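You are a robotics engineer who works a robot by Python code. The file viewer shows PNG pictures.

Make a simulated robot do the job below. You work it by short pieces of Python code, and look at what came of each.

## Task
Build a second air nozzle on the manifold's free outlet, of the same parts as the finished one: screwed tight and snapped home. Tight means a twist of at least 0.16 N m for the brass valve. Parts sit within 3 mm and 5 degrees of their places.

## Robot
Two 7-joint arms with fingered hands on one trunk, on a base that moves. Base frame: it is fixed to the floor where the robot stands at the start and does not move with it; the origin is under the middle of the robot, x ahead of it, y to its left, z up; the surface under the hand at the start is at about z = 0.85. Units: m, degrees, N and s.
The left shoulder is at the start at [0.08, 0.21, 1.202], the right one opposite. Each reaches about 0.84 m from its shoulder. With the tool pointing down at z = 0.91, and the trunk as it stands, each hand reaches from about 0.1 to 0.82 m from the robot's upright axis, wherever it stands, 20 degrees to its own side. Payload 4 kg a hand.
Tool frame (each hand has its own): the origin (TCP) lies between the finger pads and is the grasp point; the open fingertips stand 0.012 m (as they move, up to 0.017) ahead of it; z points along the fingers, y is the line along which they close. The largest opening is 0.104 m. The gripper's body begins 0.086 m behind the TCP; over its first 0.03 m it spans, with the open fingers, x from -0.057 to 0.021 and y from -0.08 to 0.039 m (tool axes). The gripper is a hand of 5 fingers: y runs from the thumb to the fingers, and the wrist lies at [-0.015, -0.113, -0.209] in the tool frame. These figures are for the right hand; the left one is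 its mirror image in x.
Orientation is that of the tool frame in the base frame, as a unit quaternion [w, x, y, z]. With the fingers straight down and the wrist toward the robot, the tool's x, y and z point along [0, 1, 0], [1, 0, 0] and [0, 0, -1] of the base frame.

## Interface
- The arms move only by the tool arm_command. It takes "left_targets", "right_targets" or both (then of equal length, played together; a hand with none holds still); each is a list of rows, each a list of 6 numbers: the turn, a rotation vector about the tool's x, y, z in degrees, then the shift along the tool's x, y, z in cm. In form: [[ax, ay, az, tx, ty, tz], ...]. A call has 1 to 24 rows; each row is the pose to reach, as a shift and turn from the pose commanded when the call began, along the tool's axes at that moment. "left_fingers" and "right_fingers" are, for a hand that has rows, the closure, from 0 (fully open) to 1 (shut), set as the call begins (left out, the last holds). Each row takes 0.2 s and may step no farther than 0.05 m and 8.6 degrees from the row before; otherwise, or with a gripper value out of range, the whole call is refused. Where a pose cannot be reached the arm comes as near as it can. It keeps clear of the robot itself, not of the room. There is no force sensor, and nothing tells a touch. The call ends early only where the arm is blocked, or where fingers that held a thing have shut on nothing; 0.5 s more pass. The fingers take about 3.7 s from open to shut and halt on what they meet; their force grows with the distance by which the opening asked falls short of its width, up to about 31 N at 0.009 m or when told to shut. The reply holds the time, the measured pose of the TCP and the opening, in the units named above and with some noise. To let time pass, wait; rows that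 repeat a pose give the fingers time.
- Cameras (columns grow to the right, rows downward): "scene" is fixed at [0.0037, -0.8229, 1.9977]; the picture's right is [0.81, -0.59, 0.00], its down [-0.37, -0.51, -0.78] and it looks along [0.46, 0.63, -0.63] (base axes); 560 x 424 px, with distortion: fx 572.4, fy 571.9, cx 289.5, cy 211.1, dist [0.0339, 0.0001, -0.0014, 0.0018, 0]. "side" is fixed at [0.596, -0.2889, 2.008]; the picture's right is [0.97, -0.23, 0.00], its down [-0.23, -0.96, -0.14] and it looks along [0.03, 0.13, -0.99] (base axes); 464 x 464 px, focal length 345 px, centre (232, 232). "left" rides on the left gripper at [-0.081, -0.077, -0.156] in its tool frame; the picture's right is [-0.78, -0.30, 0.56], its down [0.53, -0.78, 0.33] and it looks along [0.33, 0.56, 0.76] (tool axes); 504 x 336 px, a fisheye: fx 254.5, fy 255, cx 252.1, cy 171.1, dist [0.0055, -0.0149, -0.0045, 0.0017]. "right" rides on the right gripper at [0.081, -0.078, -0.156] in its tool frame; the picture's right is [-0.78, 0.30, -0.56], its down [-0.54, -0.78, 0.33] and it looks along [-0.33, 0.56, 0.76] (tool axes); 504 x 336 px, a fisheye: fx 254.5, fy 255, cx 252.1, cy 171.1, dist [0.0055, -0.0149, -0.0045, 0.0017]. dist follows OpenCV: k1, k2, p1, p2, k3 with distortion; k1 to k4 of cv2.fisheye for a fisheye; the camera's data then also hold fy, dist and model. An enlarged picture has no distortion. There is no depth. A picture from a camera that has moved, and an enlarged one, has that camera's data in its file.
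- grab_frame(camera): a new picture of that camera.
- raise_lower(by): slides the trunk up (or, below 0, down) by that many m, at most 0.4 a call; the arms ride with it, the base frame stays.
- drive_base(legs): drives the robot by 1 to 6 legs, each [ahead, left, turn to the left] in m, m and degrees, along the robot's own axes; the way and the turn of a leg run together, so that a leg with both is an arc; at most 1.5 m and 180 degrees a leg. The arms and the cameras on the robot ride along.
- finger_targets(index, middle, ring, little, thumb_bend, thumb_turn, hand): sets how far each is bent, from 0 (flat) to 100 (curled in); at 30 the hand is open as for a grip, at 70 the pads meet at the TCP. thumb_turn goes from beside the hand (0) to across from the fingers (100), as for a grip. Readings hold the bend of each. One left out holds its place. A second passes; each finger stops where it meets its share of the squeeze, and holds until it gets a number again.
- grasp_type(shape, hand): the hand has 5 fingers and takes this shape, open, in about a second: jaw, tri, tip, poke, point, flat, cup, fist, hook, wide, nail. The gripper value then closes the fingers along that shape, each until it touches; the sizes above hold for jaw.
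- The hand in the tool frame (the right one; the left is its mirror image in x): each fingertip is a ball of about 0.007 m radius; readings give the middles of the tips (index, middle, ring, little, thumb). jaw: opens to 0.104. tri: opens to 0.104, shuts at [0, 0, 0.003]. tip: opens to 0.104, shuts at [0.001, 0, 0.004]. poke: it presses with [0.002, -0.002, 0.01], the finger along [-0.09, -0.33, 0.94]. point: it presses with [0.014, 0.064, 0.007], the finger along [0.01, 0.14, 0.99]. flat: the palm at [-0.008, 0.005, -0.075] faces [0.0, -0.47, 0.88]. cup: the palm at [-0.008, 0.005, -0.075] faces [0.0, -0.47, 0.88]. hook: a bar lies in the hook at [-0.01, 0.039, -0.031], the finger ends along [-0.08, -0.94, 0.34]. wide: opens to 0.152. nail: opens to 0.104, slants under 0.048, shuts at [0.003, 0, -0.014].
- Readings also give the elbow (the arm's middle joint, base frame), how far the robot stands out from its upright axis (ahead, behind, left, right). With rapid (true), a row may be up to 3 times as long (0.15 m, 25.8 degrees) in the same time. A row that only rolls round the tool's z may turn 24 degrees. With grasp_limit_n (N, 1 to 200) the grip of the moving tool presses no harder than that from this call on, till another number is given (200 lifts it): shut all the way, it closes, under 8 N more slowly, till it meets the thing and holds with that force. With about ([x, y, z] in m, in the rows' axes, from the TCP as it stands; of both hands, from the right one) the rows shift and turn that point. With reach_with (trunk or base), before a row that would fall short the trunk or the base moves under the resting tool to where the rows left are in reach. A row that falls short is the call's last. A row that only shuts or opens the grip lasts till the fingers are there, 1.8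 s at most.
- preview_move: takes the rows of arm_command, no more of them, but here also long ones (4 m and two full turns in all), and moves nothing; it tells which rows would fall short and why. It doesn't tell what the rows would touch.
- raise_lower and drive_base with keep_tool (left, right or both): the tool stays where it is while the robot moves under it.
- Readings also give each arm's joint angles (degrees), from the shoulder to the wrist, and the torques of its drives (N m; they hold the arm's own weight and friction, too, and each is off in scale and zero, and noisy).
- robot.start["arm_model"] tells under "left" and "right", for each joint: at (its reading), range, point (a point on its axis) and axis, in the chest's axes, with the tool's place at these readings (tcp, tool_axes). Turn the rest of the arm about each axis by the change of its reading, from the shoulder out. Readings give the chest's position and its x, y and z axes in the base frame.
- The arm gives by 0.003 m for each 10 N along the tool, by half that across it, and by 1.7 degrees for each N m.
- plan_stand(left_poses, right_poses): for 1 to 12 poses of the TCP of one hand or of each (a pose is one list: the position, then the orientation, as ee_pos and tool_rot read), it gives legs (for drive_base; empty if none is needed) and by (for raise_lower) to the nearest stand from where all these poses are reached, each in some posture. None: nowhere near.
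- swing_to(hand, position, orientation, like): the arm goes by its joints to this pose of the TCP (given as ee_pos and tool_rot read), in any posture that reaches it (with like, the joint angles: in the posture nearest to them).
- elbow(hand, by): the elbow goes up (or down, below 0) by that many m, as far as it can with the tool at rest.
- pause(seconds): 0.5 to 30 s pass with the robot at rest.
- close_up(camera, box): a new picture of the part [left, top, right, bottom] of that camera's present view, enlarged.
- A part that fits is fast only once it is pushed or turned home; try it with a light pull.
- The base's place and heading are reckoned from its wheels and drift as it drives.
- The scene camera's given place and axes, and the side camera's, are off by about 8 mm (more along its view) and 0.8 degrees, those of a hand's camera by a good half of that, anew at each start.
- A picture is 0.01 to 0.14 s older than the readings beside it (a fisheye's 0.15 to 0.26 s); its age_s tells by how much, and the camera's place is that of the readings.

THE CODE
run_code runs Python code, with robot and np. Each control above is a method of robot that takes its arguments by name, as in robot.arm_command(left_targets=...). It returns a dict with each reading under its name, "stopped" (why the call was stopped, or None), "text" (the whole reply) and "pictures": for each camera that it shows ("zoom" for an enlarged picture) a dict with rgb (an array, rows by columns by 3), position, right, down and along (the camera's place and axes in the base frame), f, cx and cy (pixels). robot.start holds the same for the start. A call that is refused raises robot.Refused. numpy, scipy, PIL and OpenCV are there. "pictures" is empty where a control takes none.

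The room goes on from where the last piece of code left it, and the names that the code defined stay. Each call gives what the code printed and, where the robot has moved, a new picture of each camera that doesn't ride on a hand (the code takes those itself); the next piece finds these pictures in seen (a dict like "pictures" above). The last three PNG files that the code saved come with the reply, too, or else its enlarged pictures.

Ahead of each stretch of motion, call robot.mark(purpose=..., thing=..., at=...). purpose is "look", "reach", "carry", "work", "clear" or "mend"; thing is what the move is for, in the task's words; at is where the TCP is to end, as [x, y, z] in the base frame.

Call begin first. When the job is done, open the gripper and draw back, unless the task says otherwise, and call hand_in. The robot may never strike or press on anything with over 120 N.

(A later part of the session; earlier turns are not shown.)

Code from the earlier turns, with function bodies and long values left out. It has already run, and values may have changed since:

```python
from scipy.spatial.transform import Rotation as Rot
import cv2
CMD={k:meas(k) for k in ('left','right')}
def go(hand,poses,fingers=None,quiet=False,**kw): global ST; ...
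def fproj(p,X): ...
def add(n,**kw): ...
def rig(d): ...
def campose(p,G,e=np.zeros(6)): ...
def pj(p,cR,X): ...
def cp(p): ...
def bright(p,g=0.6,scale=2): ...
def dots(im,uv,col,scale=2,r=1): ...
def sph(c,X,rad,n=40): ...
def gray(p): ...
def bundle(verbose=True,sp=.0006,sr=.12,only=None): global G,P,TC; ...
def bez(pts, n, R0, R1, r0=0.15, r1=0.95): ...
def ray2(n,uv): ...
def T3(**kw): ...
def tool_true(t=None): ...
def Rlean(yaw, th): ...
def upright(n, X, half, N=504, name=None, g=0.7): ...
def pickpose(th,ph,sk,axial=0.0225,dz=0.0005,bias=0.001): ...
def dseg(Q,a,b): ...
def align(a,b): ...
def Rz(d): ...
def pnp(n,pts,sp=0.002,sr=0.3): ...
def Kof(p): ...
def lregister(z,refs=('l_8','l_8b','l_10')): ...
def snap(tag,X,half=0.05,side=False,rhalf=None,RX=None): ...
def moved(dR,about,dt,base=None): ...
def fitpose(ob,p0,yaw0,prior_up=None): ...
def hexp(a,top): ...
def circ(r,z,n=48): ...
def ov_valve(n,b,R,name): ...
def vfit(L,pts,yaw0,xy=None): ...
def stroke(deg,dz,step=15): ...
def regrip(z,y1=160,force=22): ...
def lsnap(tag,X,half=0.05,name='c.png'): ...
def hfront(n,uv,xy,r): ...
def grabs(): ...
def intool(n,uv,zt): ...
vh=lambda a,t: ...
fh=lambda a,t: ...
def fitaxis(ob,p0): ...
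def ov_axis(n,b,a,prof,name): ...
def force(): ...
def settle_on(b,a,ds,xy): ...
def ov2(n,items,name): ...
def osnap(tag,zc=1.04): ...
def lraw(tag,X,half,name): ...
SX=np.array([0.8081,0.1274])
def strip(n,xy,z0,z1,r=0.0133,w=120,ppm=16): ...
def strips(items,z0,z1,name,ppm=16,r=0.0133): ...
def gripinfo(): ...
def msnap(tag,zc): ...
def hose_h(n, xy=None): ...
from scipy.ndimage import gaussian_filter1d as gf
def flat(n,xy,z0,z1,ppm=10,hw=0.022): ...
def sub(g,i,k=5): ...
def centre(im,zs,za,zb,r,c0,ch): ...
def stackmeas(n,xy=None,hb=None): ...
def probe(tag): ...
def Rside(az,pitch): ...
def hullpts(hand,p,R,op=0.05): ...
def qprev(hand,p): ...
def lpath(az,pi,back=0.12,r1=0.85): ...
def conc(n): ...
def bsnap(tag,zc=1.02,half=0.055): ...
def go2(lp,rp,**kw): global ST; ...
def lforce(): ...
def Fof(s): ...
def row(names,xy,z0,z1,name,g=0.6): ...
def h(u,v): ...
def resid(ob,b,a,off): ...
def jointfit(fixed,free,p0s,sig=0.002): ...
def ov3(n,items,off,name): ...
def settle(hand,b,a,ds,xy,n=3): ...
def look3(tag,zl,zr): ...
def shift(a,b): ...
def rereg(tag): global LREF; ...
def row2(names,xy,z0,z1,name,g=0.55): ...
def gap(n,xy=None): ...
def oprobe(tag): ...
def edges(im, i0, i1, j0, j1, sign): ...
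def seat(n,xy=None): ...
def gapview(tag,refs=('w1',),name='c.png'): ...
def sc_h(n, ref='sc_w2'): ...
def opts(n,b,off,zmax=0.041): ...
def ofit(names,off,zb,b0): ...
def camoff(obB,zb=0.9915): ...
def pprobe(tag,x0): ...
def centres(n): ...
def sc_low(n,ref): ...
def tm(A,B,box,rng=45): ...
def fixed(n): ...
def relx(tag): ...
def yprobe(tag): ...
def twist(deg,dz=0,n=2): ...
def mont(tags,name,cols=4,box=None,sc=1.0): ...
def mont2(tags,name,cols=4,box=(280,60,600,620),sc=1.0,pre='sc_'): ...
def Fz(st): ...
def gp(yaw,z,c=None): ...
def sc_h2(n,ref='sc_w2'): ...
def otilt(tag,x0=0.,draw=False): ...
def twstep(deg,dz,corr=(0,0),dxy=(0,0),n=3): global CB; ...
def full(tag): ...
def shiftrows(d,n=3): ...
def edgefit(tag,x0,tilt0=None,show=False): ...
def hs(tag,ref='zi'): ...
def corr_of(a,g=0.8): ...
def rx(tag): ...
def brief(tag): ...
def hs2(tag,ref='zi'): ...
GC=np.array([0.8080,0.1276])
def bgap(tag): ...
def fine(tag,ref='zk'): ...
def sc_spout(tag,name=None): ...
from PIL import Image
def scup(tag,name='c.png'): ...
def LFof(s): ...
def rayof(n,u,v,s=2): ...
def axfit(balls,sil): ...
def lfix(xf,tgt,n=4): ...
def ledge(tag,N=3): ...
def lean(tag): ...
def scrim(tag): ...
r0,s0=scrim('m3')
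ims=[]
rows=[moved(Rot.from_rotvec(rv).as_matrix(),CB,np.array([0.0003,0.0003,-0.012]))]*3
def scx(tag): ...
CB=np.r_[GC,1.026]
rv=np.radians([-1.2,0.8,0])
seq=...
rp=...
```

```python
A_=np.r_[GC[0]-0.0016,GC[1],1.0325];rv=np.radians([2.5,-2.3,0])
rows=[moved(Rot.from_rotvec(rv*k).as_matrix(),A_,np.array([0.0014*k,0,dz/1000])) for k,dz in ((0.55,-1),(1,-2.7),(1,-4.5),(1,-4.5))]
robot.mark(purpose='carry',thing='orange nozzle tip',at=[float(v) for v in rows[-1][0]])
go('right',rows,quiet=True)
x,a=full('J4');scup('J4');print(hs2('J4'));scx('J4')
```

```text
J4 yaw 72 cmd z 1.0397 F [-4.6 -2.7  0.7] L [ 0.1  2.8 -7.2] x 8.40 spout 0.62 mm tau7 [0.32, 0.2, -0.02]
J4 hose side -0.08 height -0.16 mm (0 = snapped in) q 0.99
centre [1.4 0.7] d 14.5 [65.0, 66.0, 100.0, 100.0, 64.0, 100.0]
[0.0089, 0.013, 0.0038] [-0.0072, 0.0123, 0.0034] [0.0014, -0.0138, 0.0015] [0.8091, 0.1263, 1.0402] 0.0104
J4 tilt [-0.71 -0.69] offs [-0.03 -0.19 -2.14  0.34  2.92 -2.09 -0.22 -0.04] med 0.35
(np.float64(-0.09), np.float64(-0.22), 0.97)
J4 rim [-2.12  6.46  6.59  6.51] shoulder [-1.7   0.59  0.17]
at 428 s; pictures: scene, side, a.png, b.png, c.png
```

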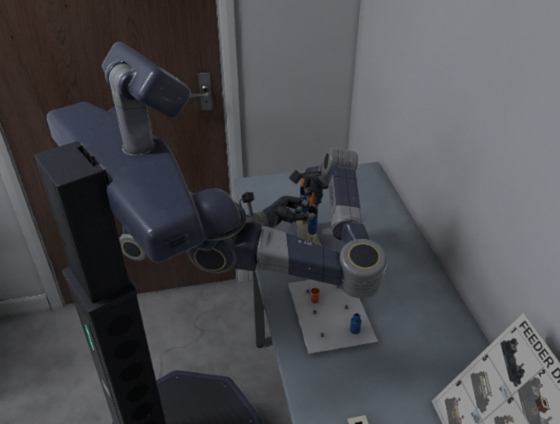

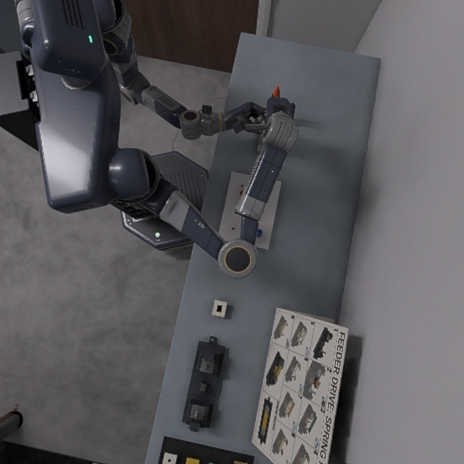

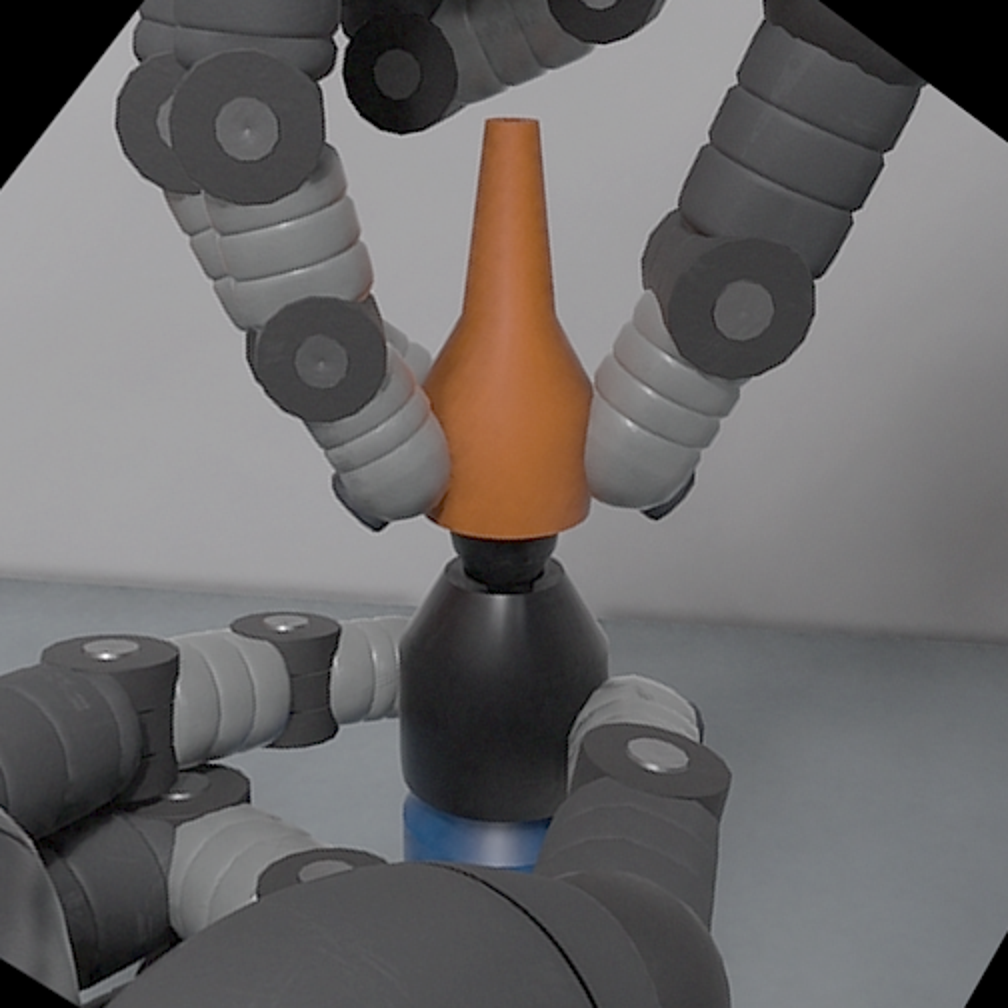

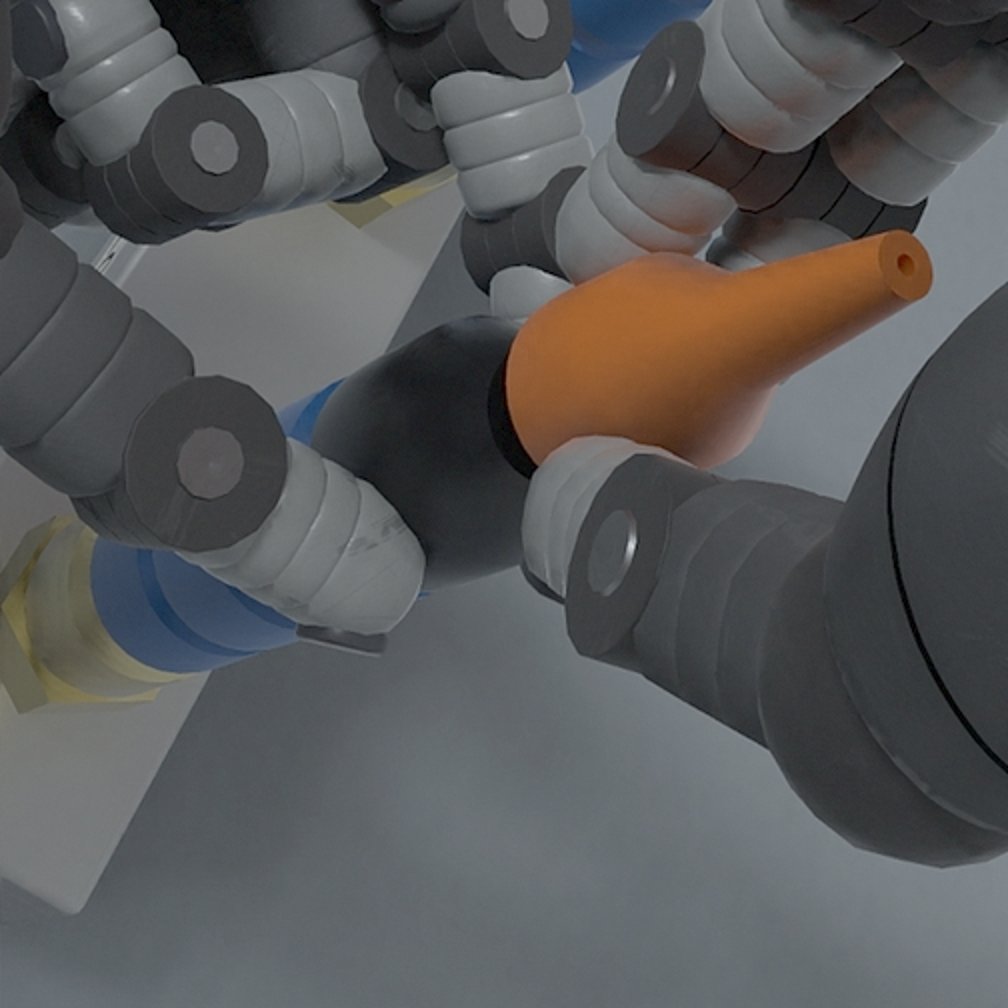

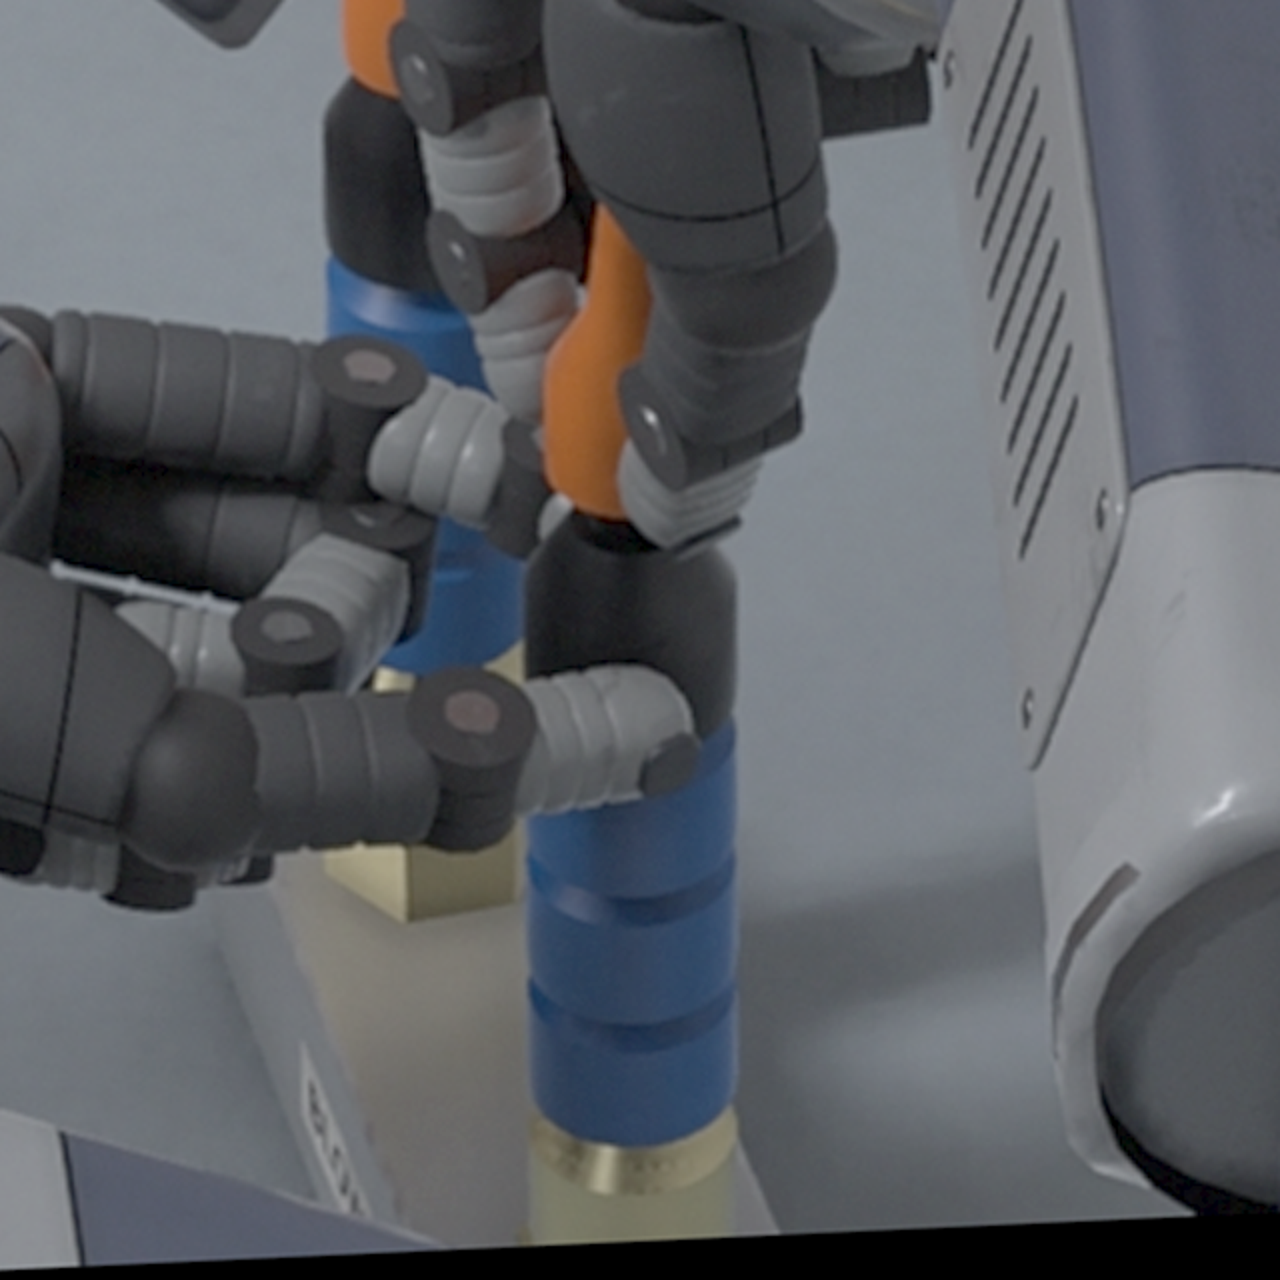

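```python
A_=np.r_[GC,1.033];rv=np.radians([0.9,-0.3,0])
rows=[moved(Rot.from_rotvec(rv*k).as_matrix(),A_,np.array([-0.0004*k,0.0003*k,-0.0195*k])) for k in (0.5,1,1,1)]
robot.mark(purpose='work',thing='orange nozzle tip',at=[float(v) for v in rows[-1][0]])
go('right',rows,quiet=True)
x,a=full('J5');scup('J5');print(hs2('J5'));scx('J5');lean('J5')
```

```text
J5 yaw 72 cmd z 1.0202 F [ -2.7   0.3 -18.5] L [ 0.2  1.3 -7.1] x -1.11 spout 0.95 mm tau7 [-0.53, -1.52, -0.32]
J5 hose side -0.11 height -0.12 mm (0 = snapped in) q 0.99
centre [1.4 0.7] d 14.5 [65.0, 68.0, 100.0, 100.0, 64.0, 100.0]
[0.0089, 0.013, 0.0038] [-0.0081, 0.0116, 0.0022] [0.0014, -0.0138, 0.0015] [0.8077, 0.1262, 1.0299] 0.0116
J5 tilt [-0.45 -2.01] offs [ 1.79 -0.17 -2.01 -0.64  2.9  -2.41 -0.13 -0.02] med 0.33
(np.float64(-0.09), np.float64(-0.22), 0.97)
J5 rim [-2.03 -1.99 -1.81 -1.9 ] shoulder [ 1.57  0.42 -0.19]
J5 spout -1.12 neck -0.17 barrel -0.56 blackL -0.04 blackR -0.26 hoseR1 -0.11 hoseR2 -0.06 hoseR3 -0.01
at 430 s; pictures: scene, side, a.png, b.png, c.png
```

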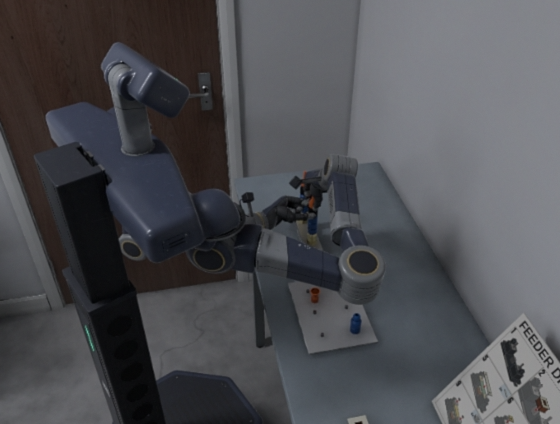

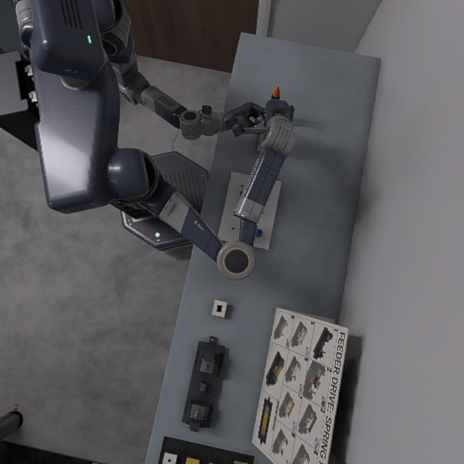

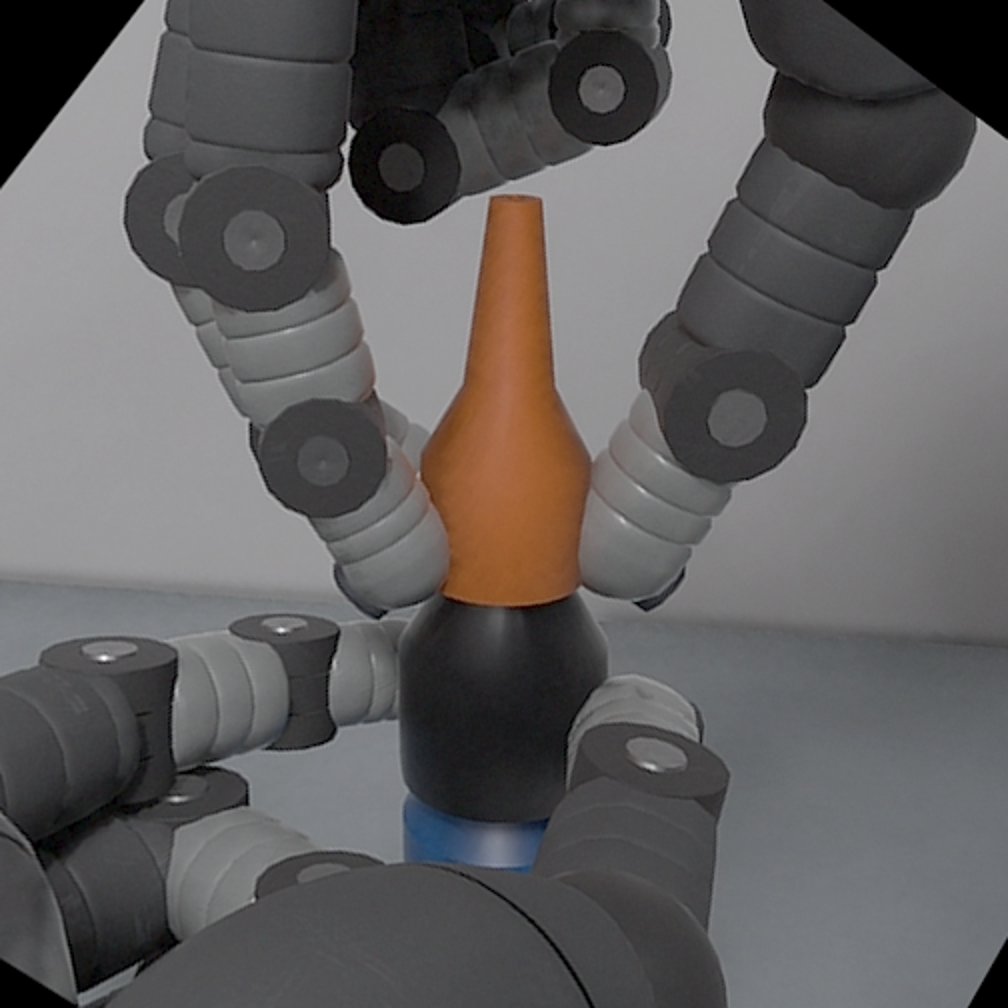

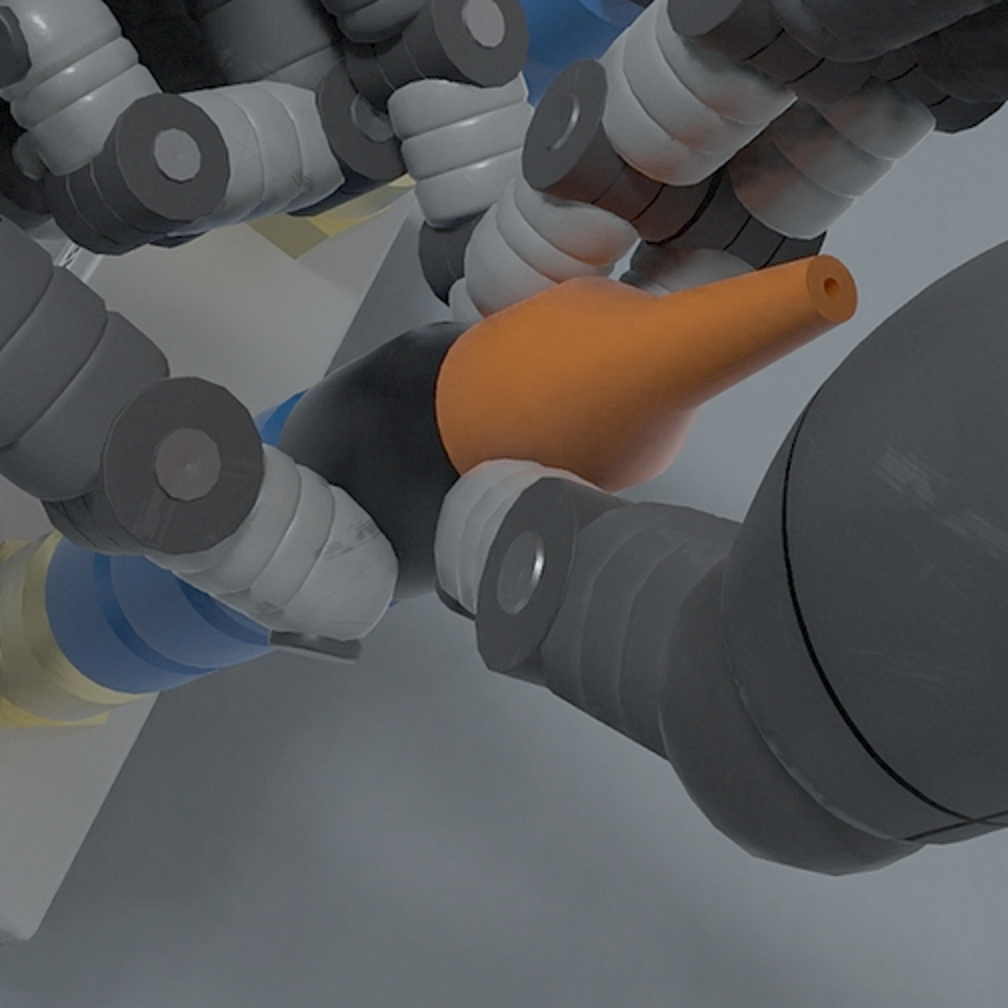

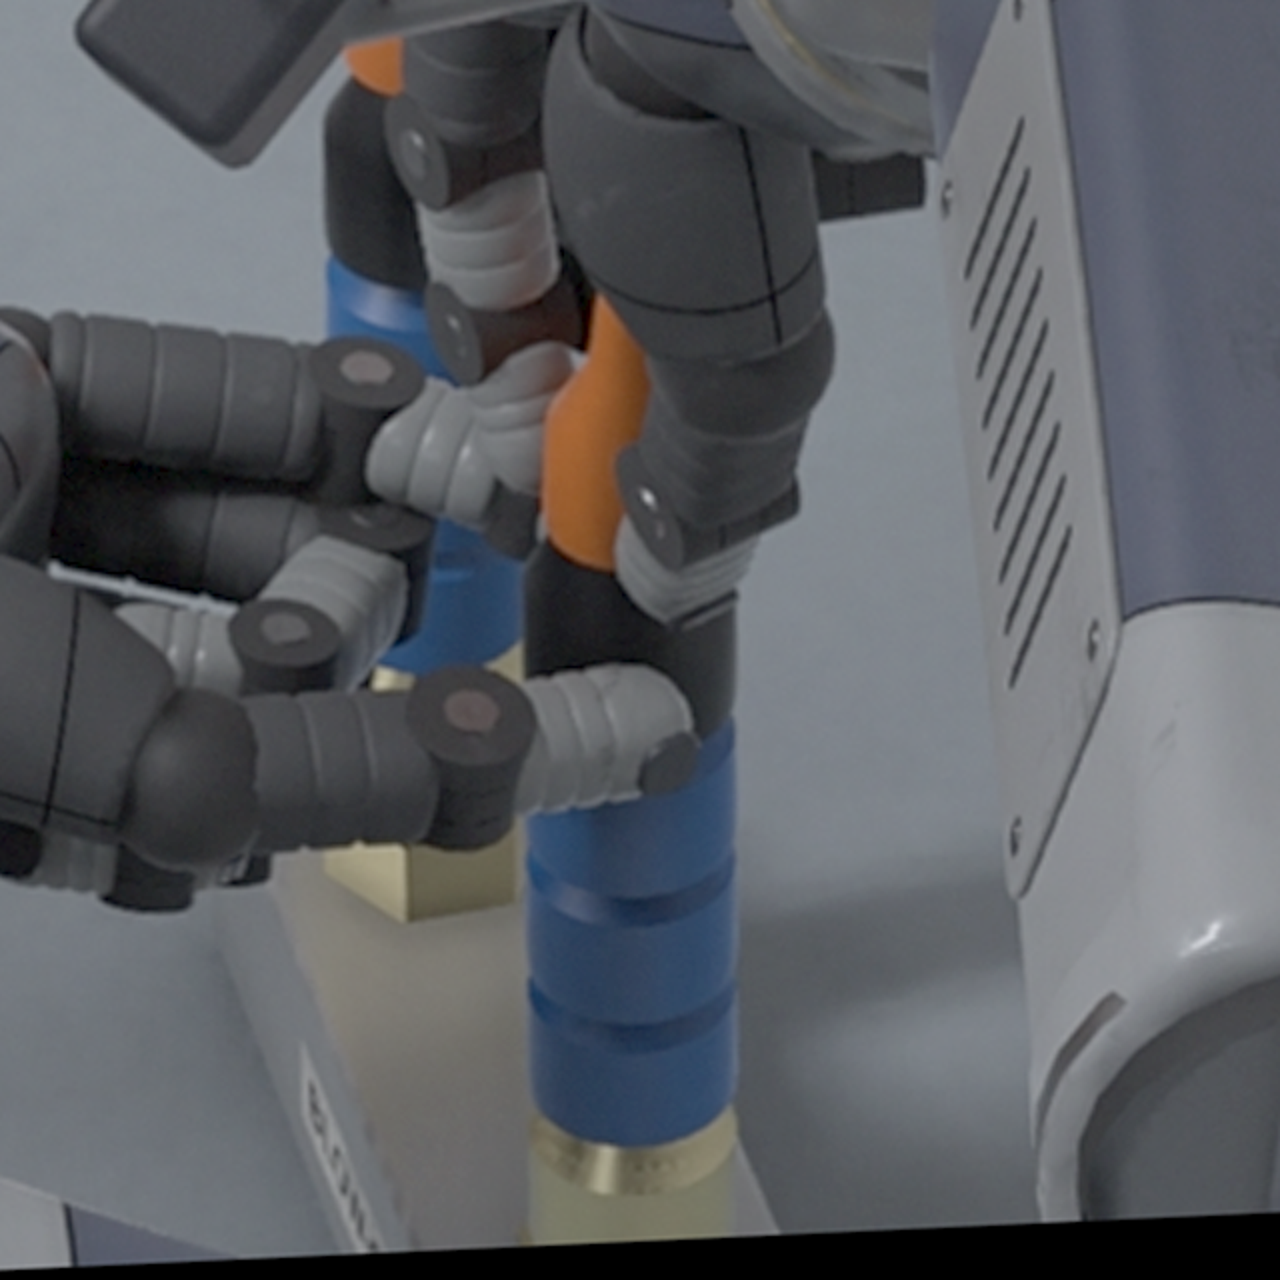

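```python
A_=np.r_[GC,1.016];rv=np.radians([-2.0,0.4,0])
rows=[moved(Rot.from_rotvec(rv*k).as_matrix(),A_,np.array([0,0,dz/1000])) for k,dz in ((0.2,4),(0.5,7.5),(0.8,9.5),(1,10.5),(1,10.5))]
robot.mark(purpose='work',thing='orange nozzle tip',at=[float(v) for v in rows[-1][0]])
go('right',rows,quiet=True)
x,a=full('J6');scup('J6');print(hs2('J6'));scx('J6');lean('J6')
```

```text
J6 yaw 72 cmd z 1.0308 F [-2.9 -2.4  0.9] L [-0.5  2.8 -6.1] x -1.09 spout 0.58 mm tau7 [0.02, 0.53, -0.09]
J6 hose side -0.08 height -0.11 mm (0 = snapped in) q 0.99
centre [1.4 0.7] d 14.5 [65.0, 67.0, 100.0, 100.0, 64.0, 100.0]
[0.0089, 0.013, 0.0038] [-0.0081, 0.0116, 0.0022] [0.0014, -0.0138, 0.0015] [0.8078, 0.1267, 1.031] 0.0119
J6 tilt [-0.7  -1.26] offs [ 1.66 -0.32 -1.78 -1.53  2.33 -1.17 -0.13 -0.06] med 0.27
(np.float64(-0.09), np.float64(-0.11), 0.98)
J6 rim [-1.62 -1.61 -1.53 -1.6 ] shoulder [-1.72  0.6  -0.  ]
J6 spout -0.78 neck -0.24 barrel -0.43 blackL 0.01 blackR -0.19 hoseR1 -0.11 hoseR2 -0.03 hoseR3 -0.02
at 431 s; pictures: scene, side, a.png, b.png, c.png
```

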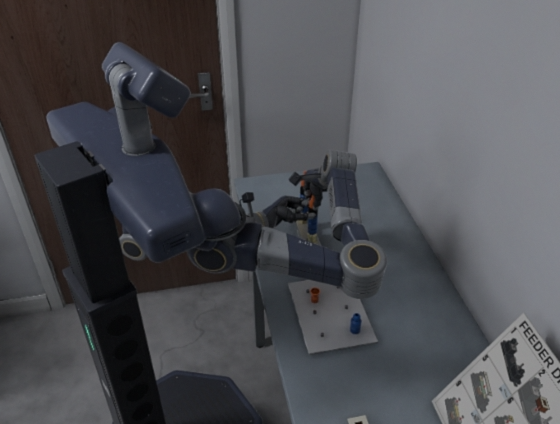

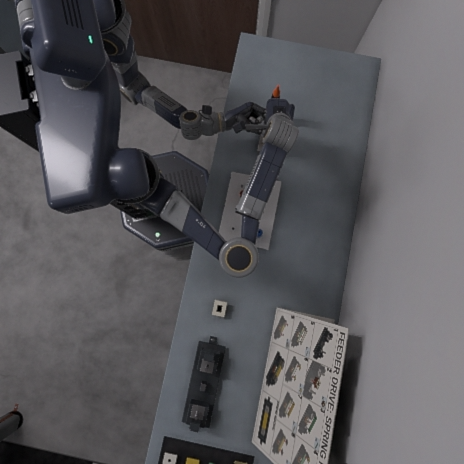

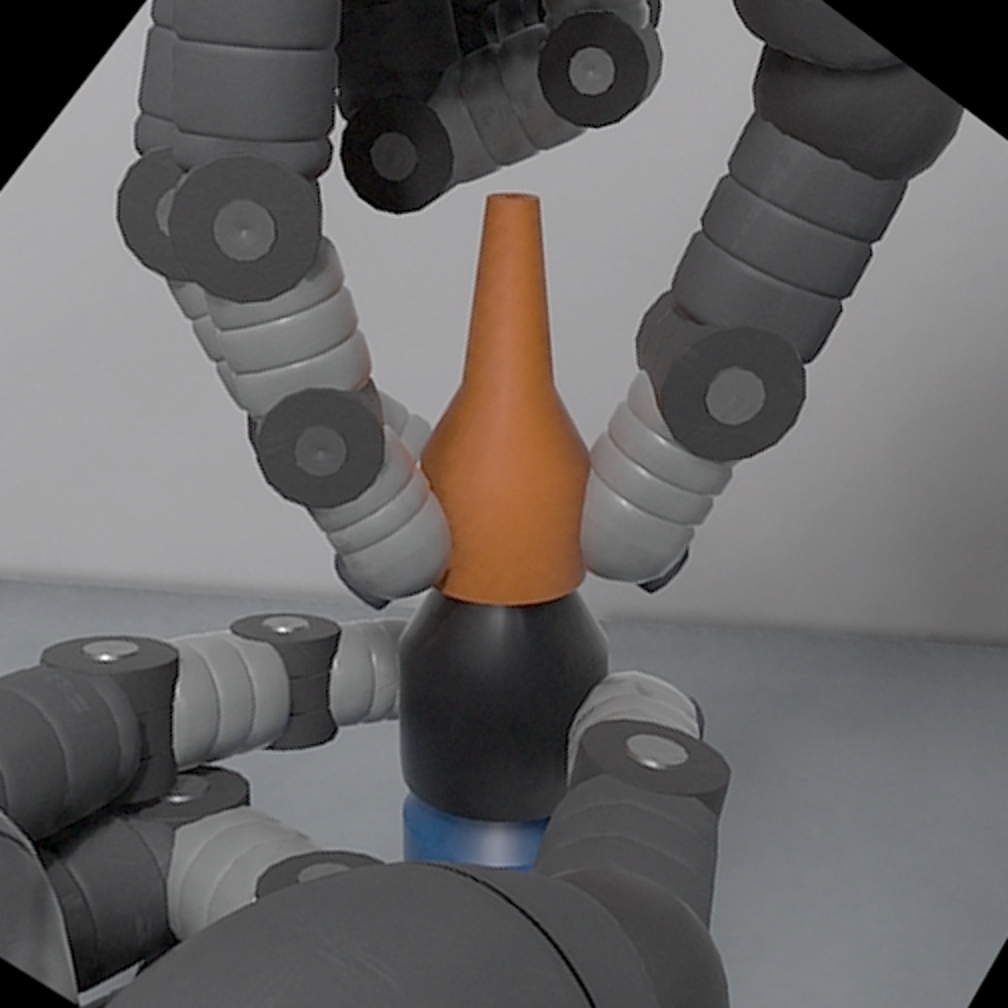

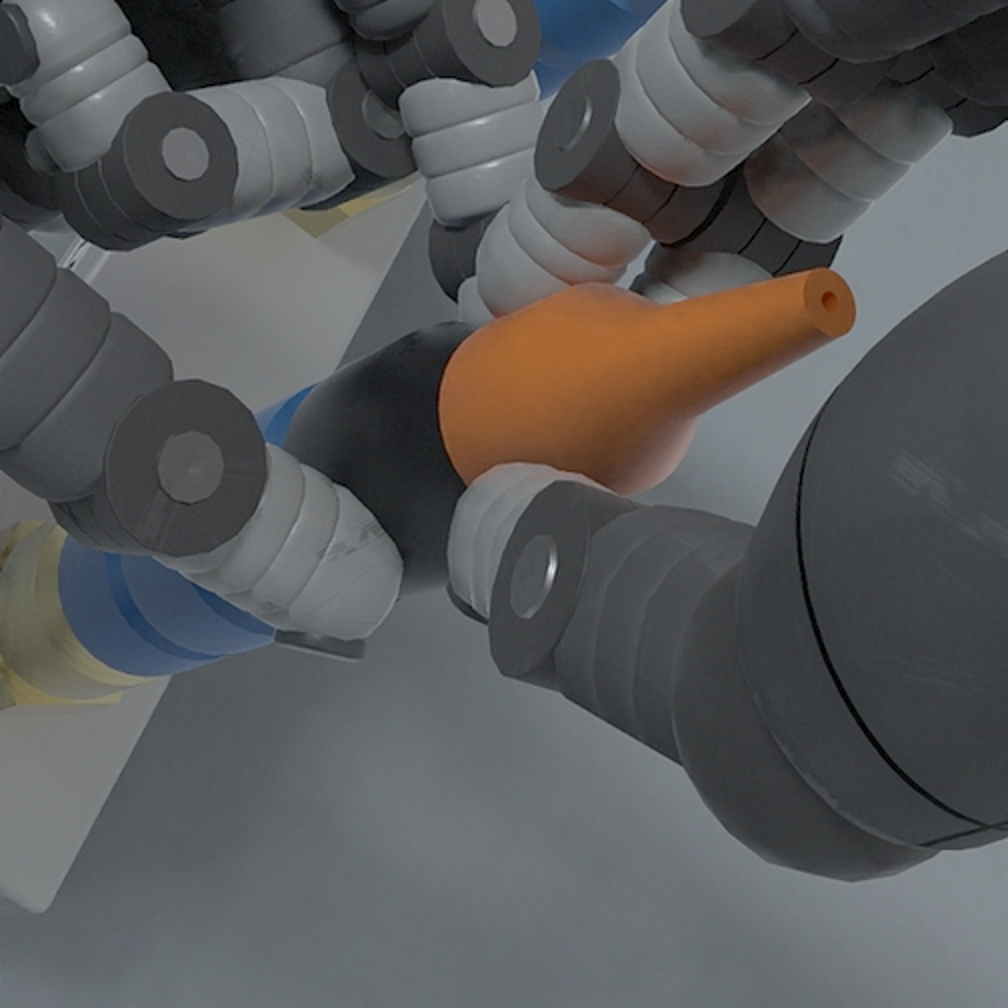

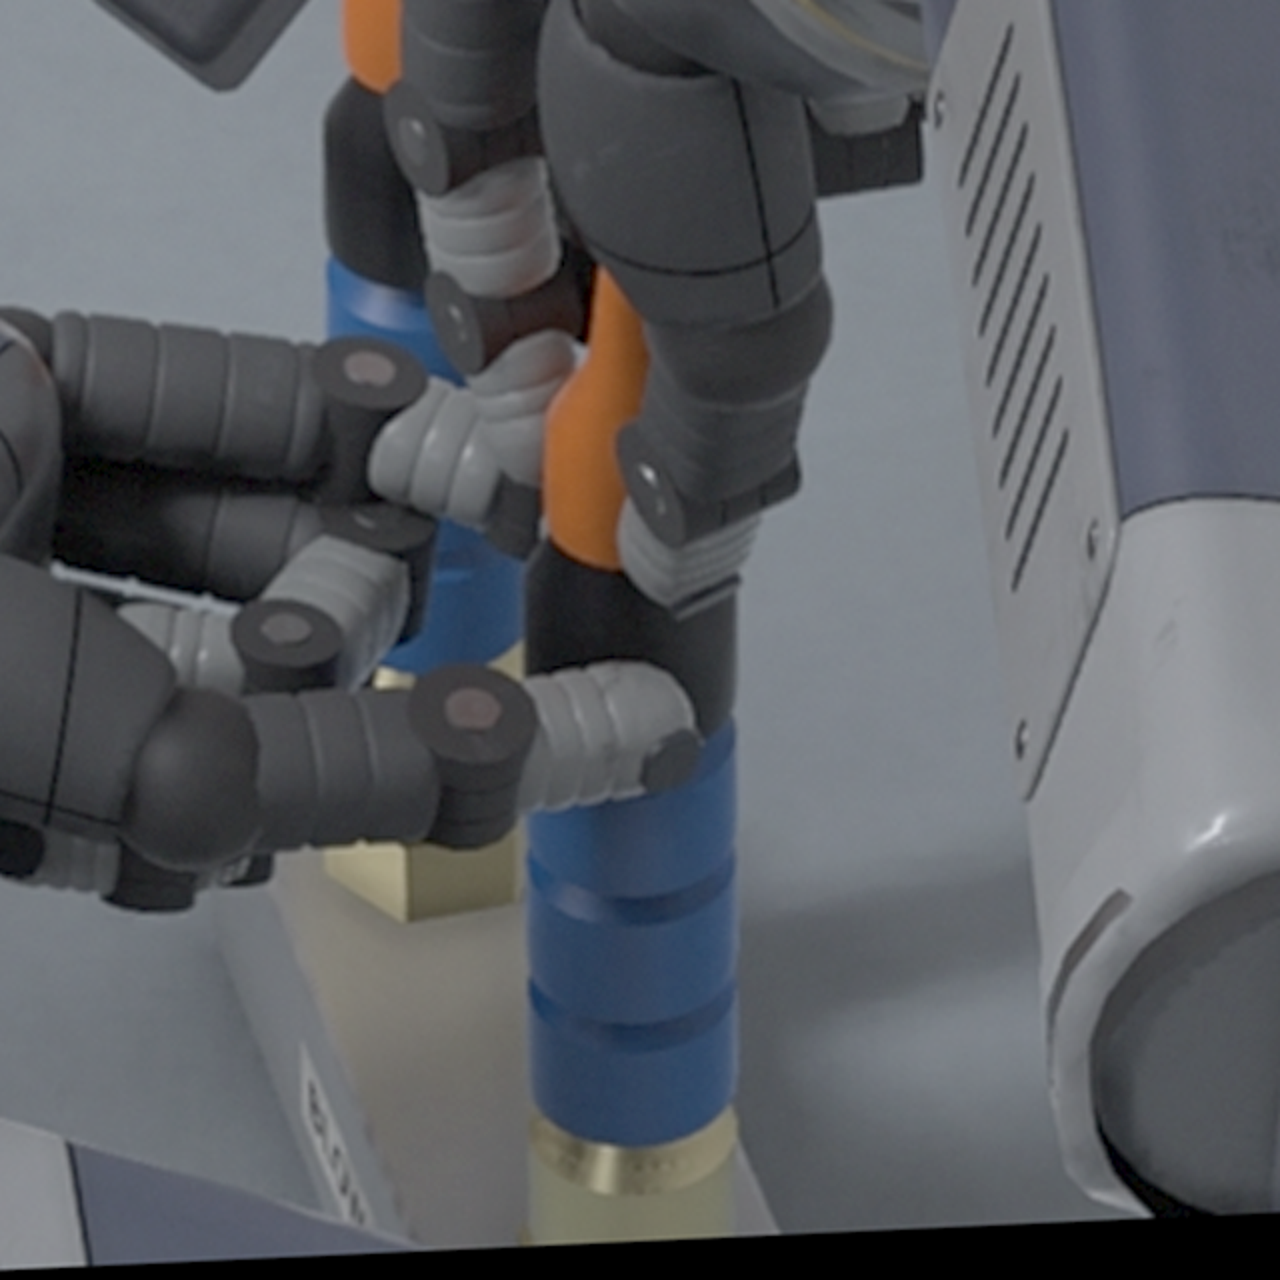

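```python
CB=np.r_[GC,1.026];rv=np.radians([-1.0,0.6,0])
rows=[moved((Rot.from_euler('z',-13*k,degrees=True)*Rot.from_rotvec(rv*k)).as_matrix(),CB,np.array([0,0,dz/1000])) for k,dz in ((0.15,1.5),(0.45,2.4),(0.75,2.8),(1,3.0),(1,3.0))]
robot.mark(purpose='work',thing='orange nozzle tip',at=[float(v) for v in rows[-1][0]])
go('right',rows,quiet=True)
x,a=full('J7');scup('J7');print(hs2('J7'));scx('J7');lean('J7')
```

```text
J7 yaw 59 cmd z 1.0338 F [-1.9 -3.1  6.4] L [ 0.2  2.6 -6.1] x -0.57 spout -1.73 mm tau7 [-0.11, 1.08, -0.13]
J7 hose side -0.05 height -0.18 mm (0 = snapped in) q 0.99
centre [-0.4  1.6] d 14.7 [65.0, 67.0, 100.0, 100.0, 64.0, 100.0]
[0.0089, 0.013, 0.0038] [-0.0112, 0.0116, 0.0038] [-0.0018, -0.0131, 0.0021] [0.8076, 0.1257, 1.0322] 0.0106
J7 tilt [0.3  1.68] offs [ 1.46 -0.61 -1.68 -1.07  0.85  0.1  -0.15 -0.1 ] med 0.28
(np.float64(-0.09), np.float64(-0.22), 0.98)
J7 rim [-1.19 -1.08 -1.03 -1.18] shoulder [-1.83  0.49 -0.02]
J7 spout 1.15 neck -4.90 barrel -0.31 blackL -0.02 blackR -0.13 hoseR1 -0.06 hoseR2 0.04 hoseR3 -0.06
at 432 s; pictures: scene, side, a.png, b.png, c.png
```

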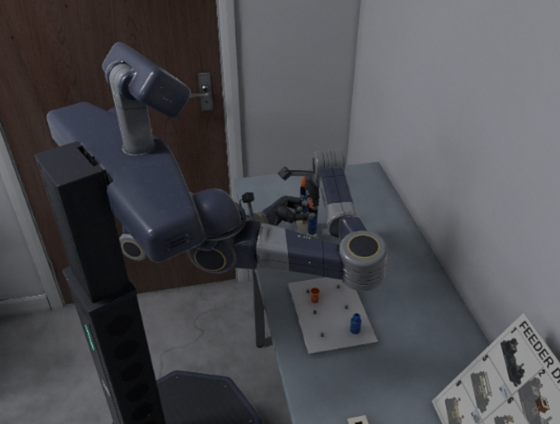

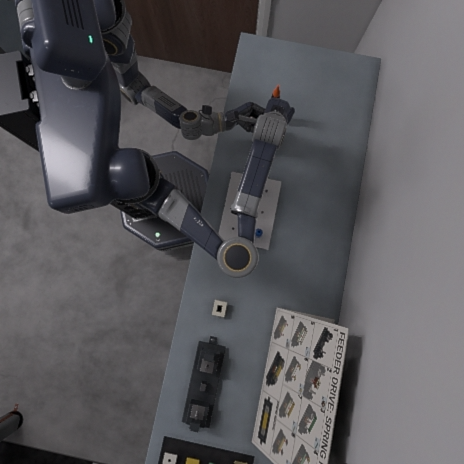

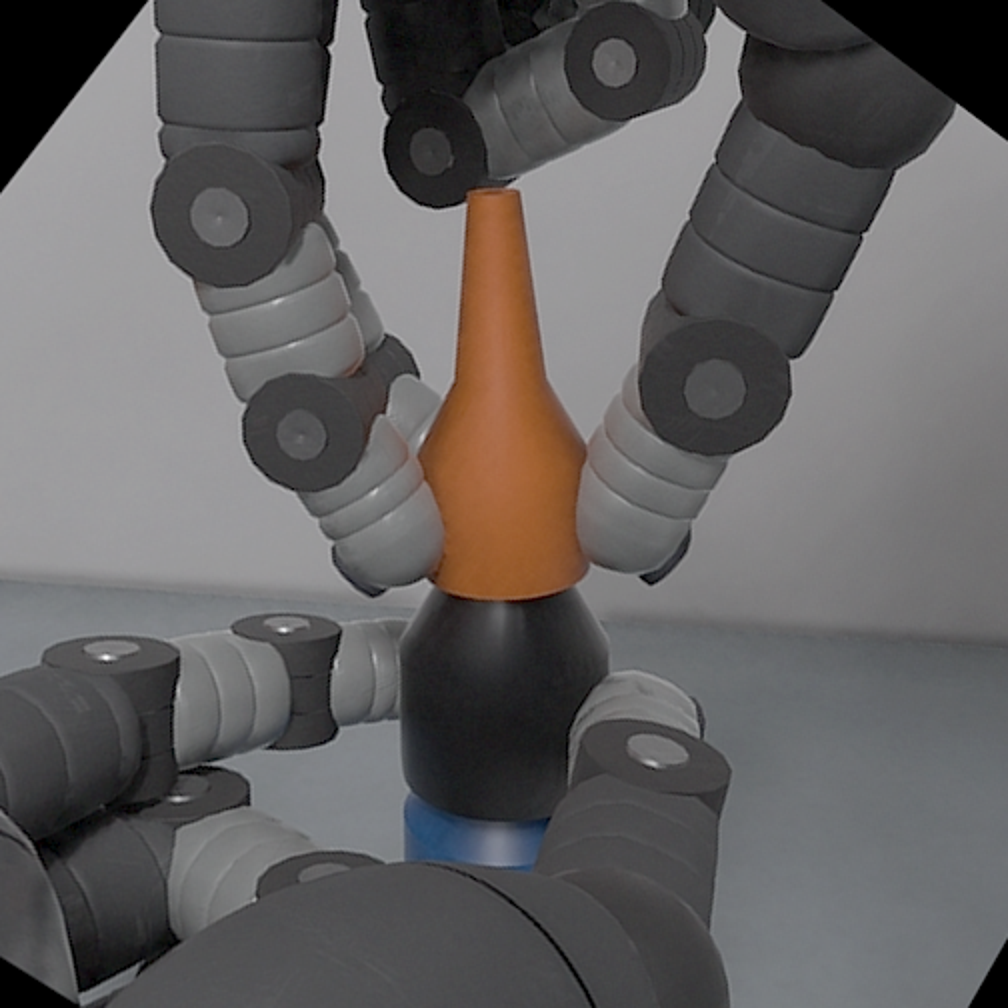

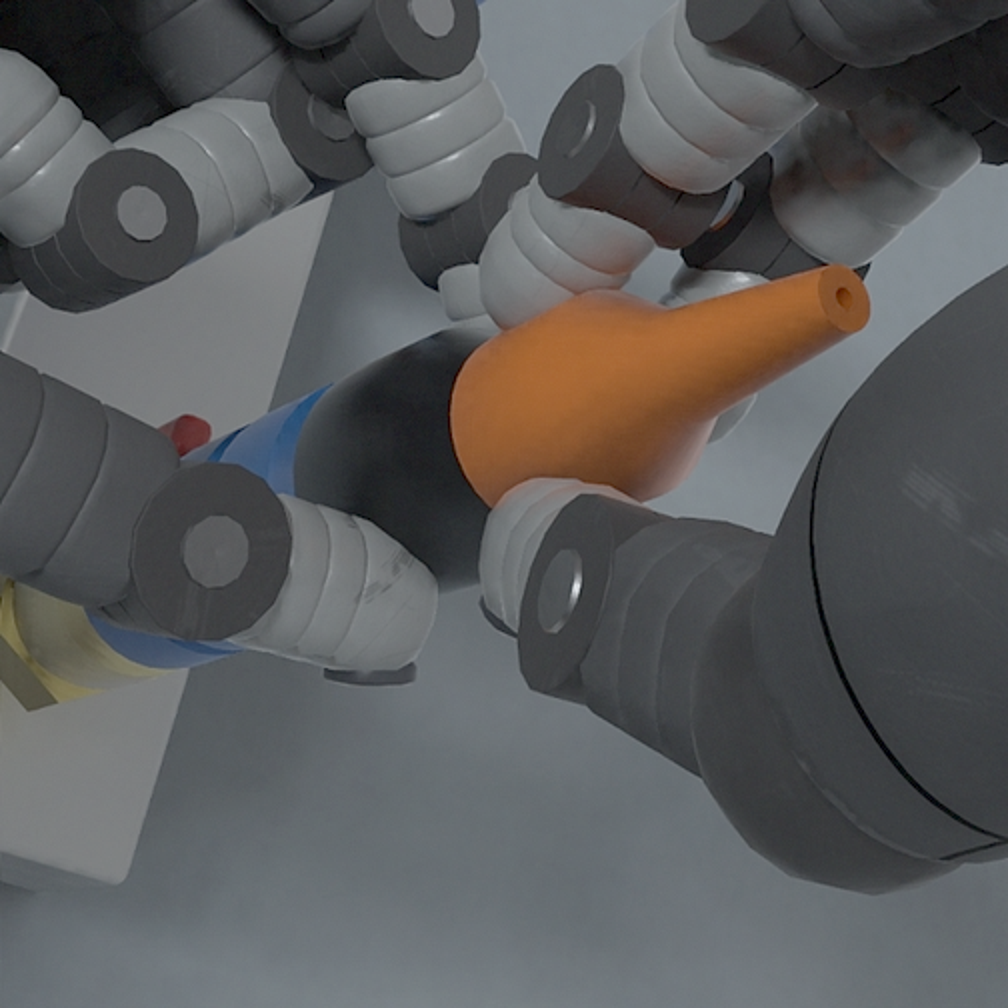

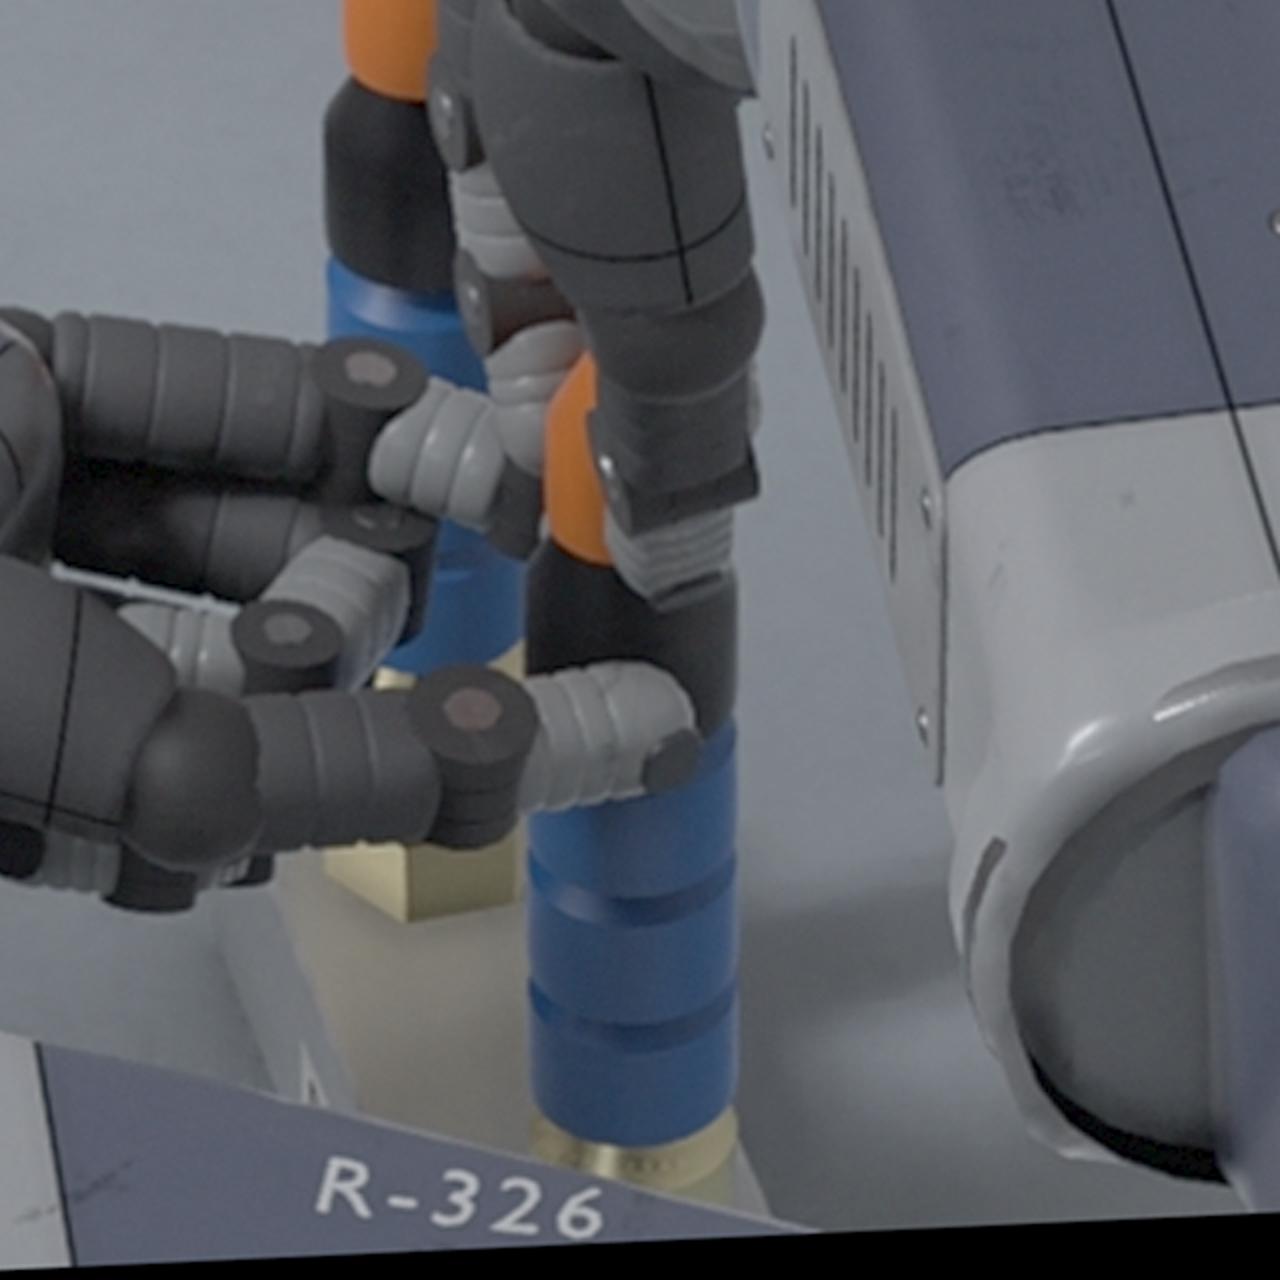

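```python
rv=np.radians([1.1,-0.2,0])
rows=[moved((Rot.from_euler('z',15*k,degrees=True)*Rot.from_rotvec(rv*k)).as_matrix(),CB,np.array([0,0.0003*k,dz/1000])) for k,dz in ((0.25,0.1),(0.5,0.2),(0.75,0.2),(1,0.2),(1,0.2))]
robot.mark(purpose='work',thing='orange nozzle tip',at=[float(v) for v in rows[-1][0]])
go('right',rows,quiet=True)
x,a=full('J8');scup('J8');print(hs2('J8'));scx('J8');lean('J8')
```

```text
J8 yaw 74 cmd z 1.0340 F [-2.6 -0.6  7.6] L [ 0.8  1.4 -4.2] x -0.58 spout -0.34 mm tau7 [0.62, 1.57, -0.01]
J8 hose side -0.43 height -0.82 mm (0 = snapped in) q 0.99
centre [2.9 0.9] d 14.6 [64.0, 70.0, 100.0, 100.0, 64.0, 100.0]
[0.0099, 0.0137, 0.0039] [-0.0095, 0.0087, 0.0027] [0.0029, -0.0137, 0.0036] [0.8087, 0.1271, 1.0315] 0.0098
J8 tilt [-1.42  0.43] offs [ 1.1   0.66 -3.84  0.39  2.62 -3.05 -0.12 -0.03] med 0.30
(np.float64(-0.44), np.float64(-0.97), 0.97)
J8 rim [-3.6  -3.15 -2.82 -2.77] shoulder [ 0.68 -0.22 -2.35]
J8 spout -1.83 neck -1.74 barrel -1.54 blackL -0.90 blackR -0.99 hoseR1 -0.62 hoseR2 -0.35 hoseR3 -0.23
at 433 s; pictures: scene, side, a.png, b.png, c.png
```

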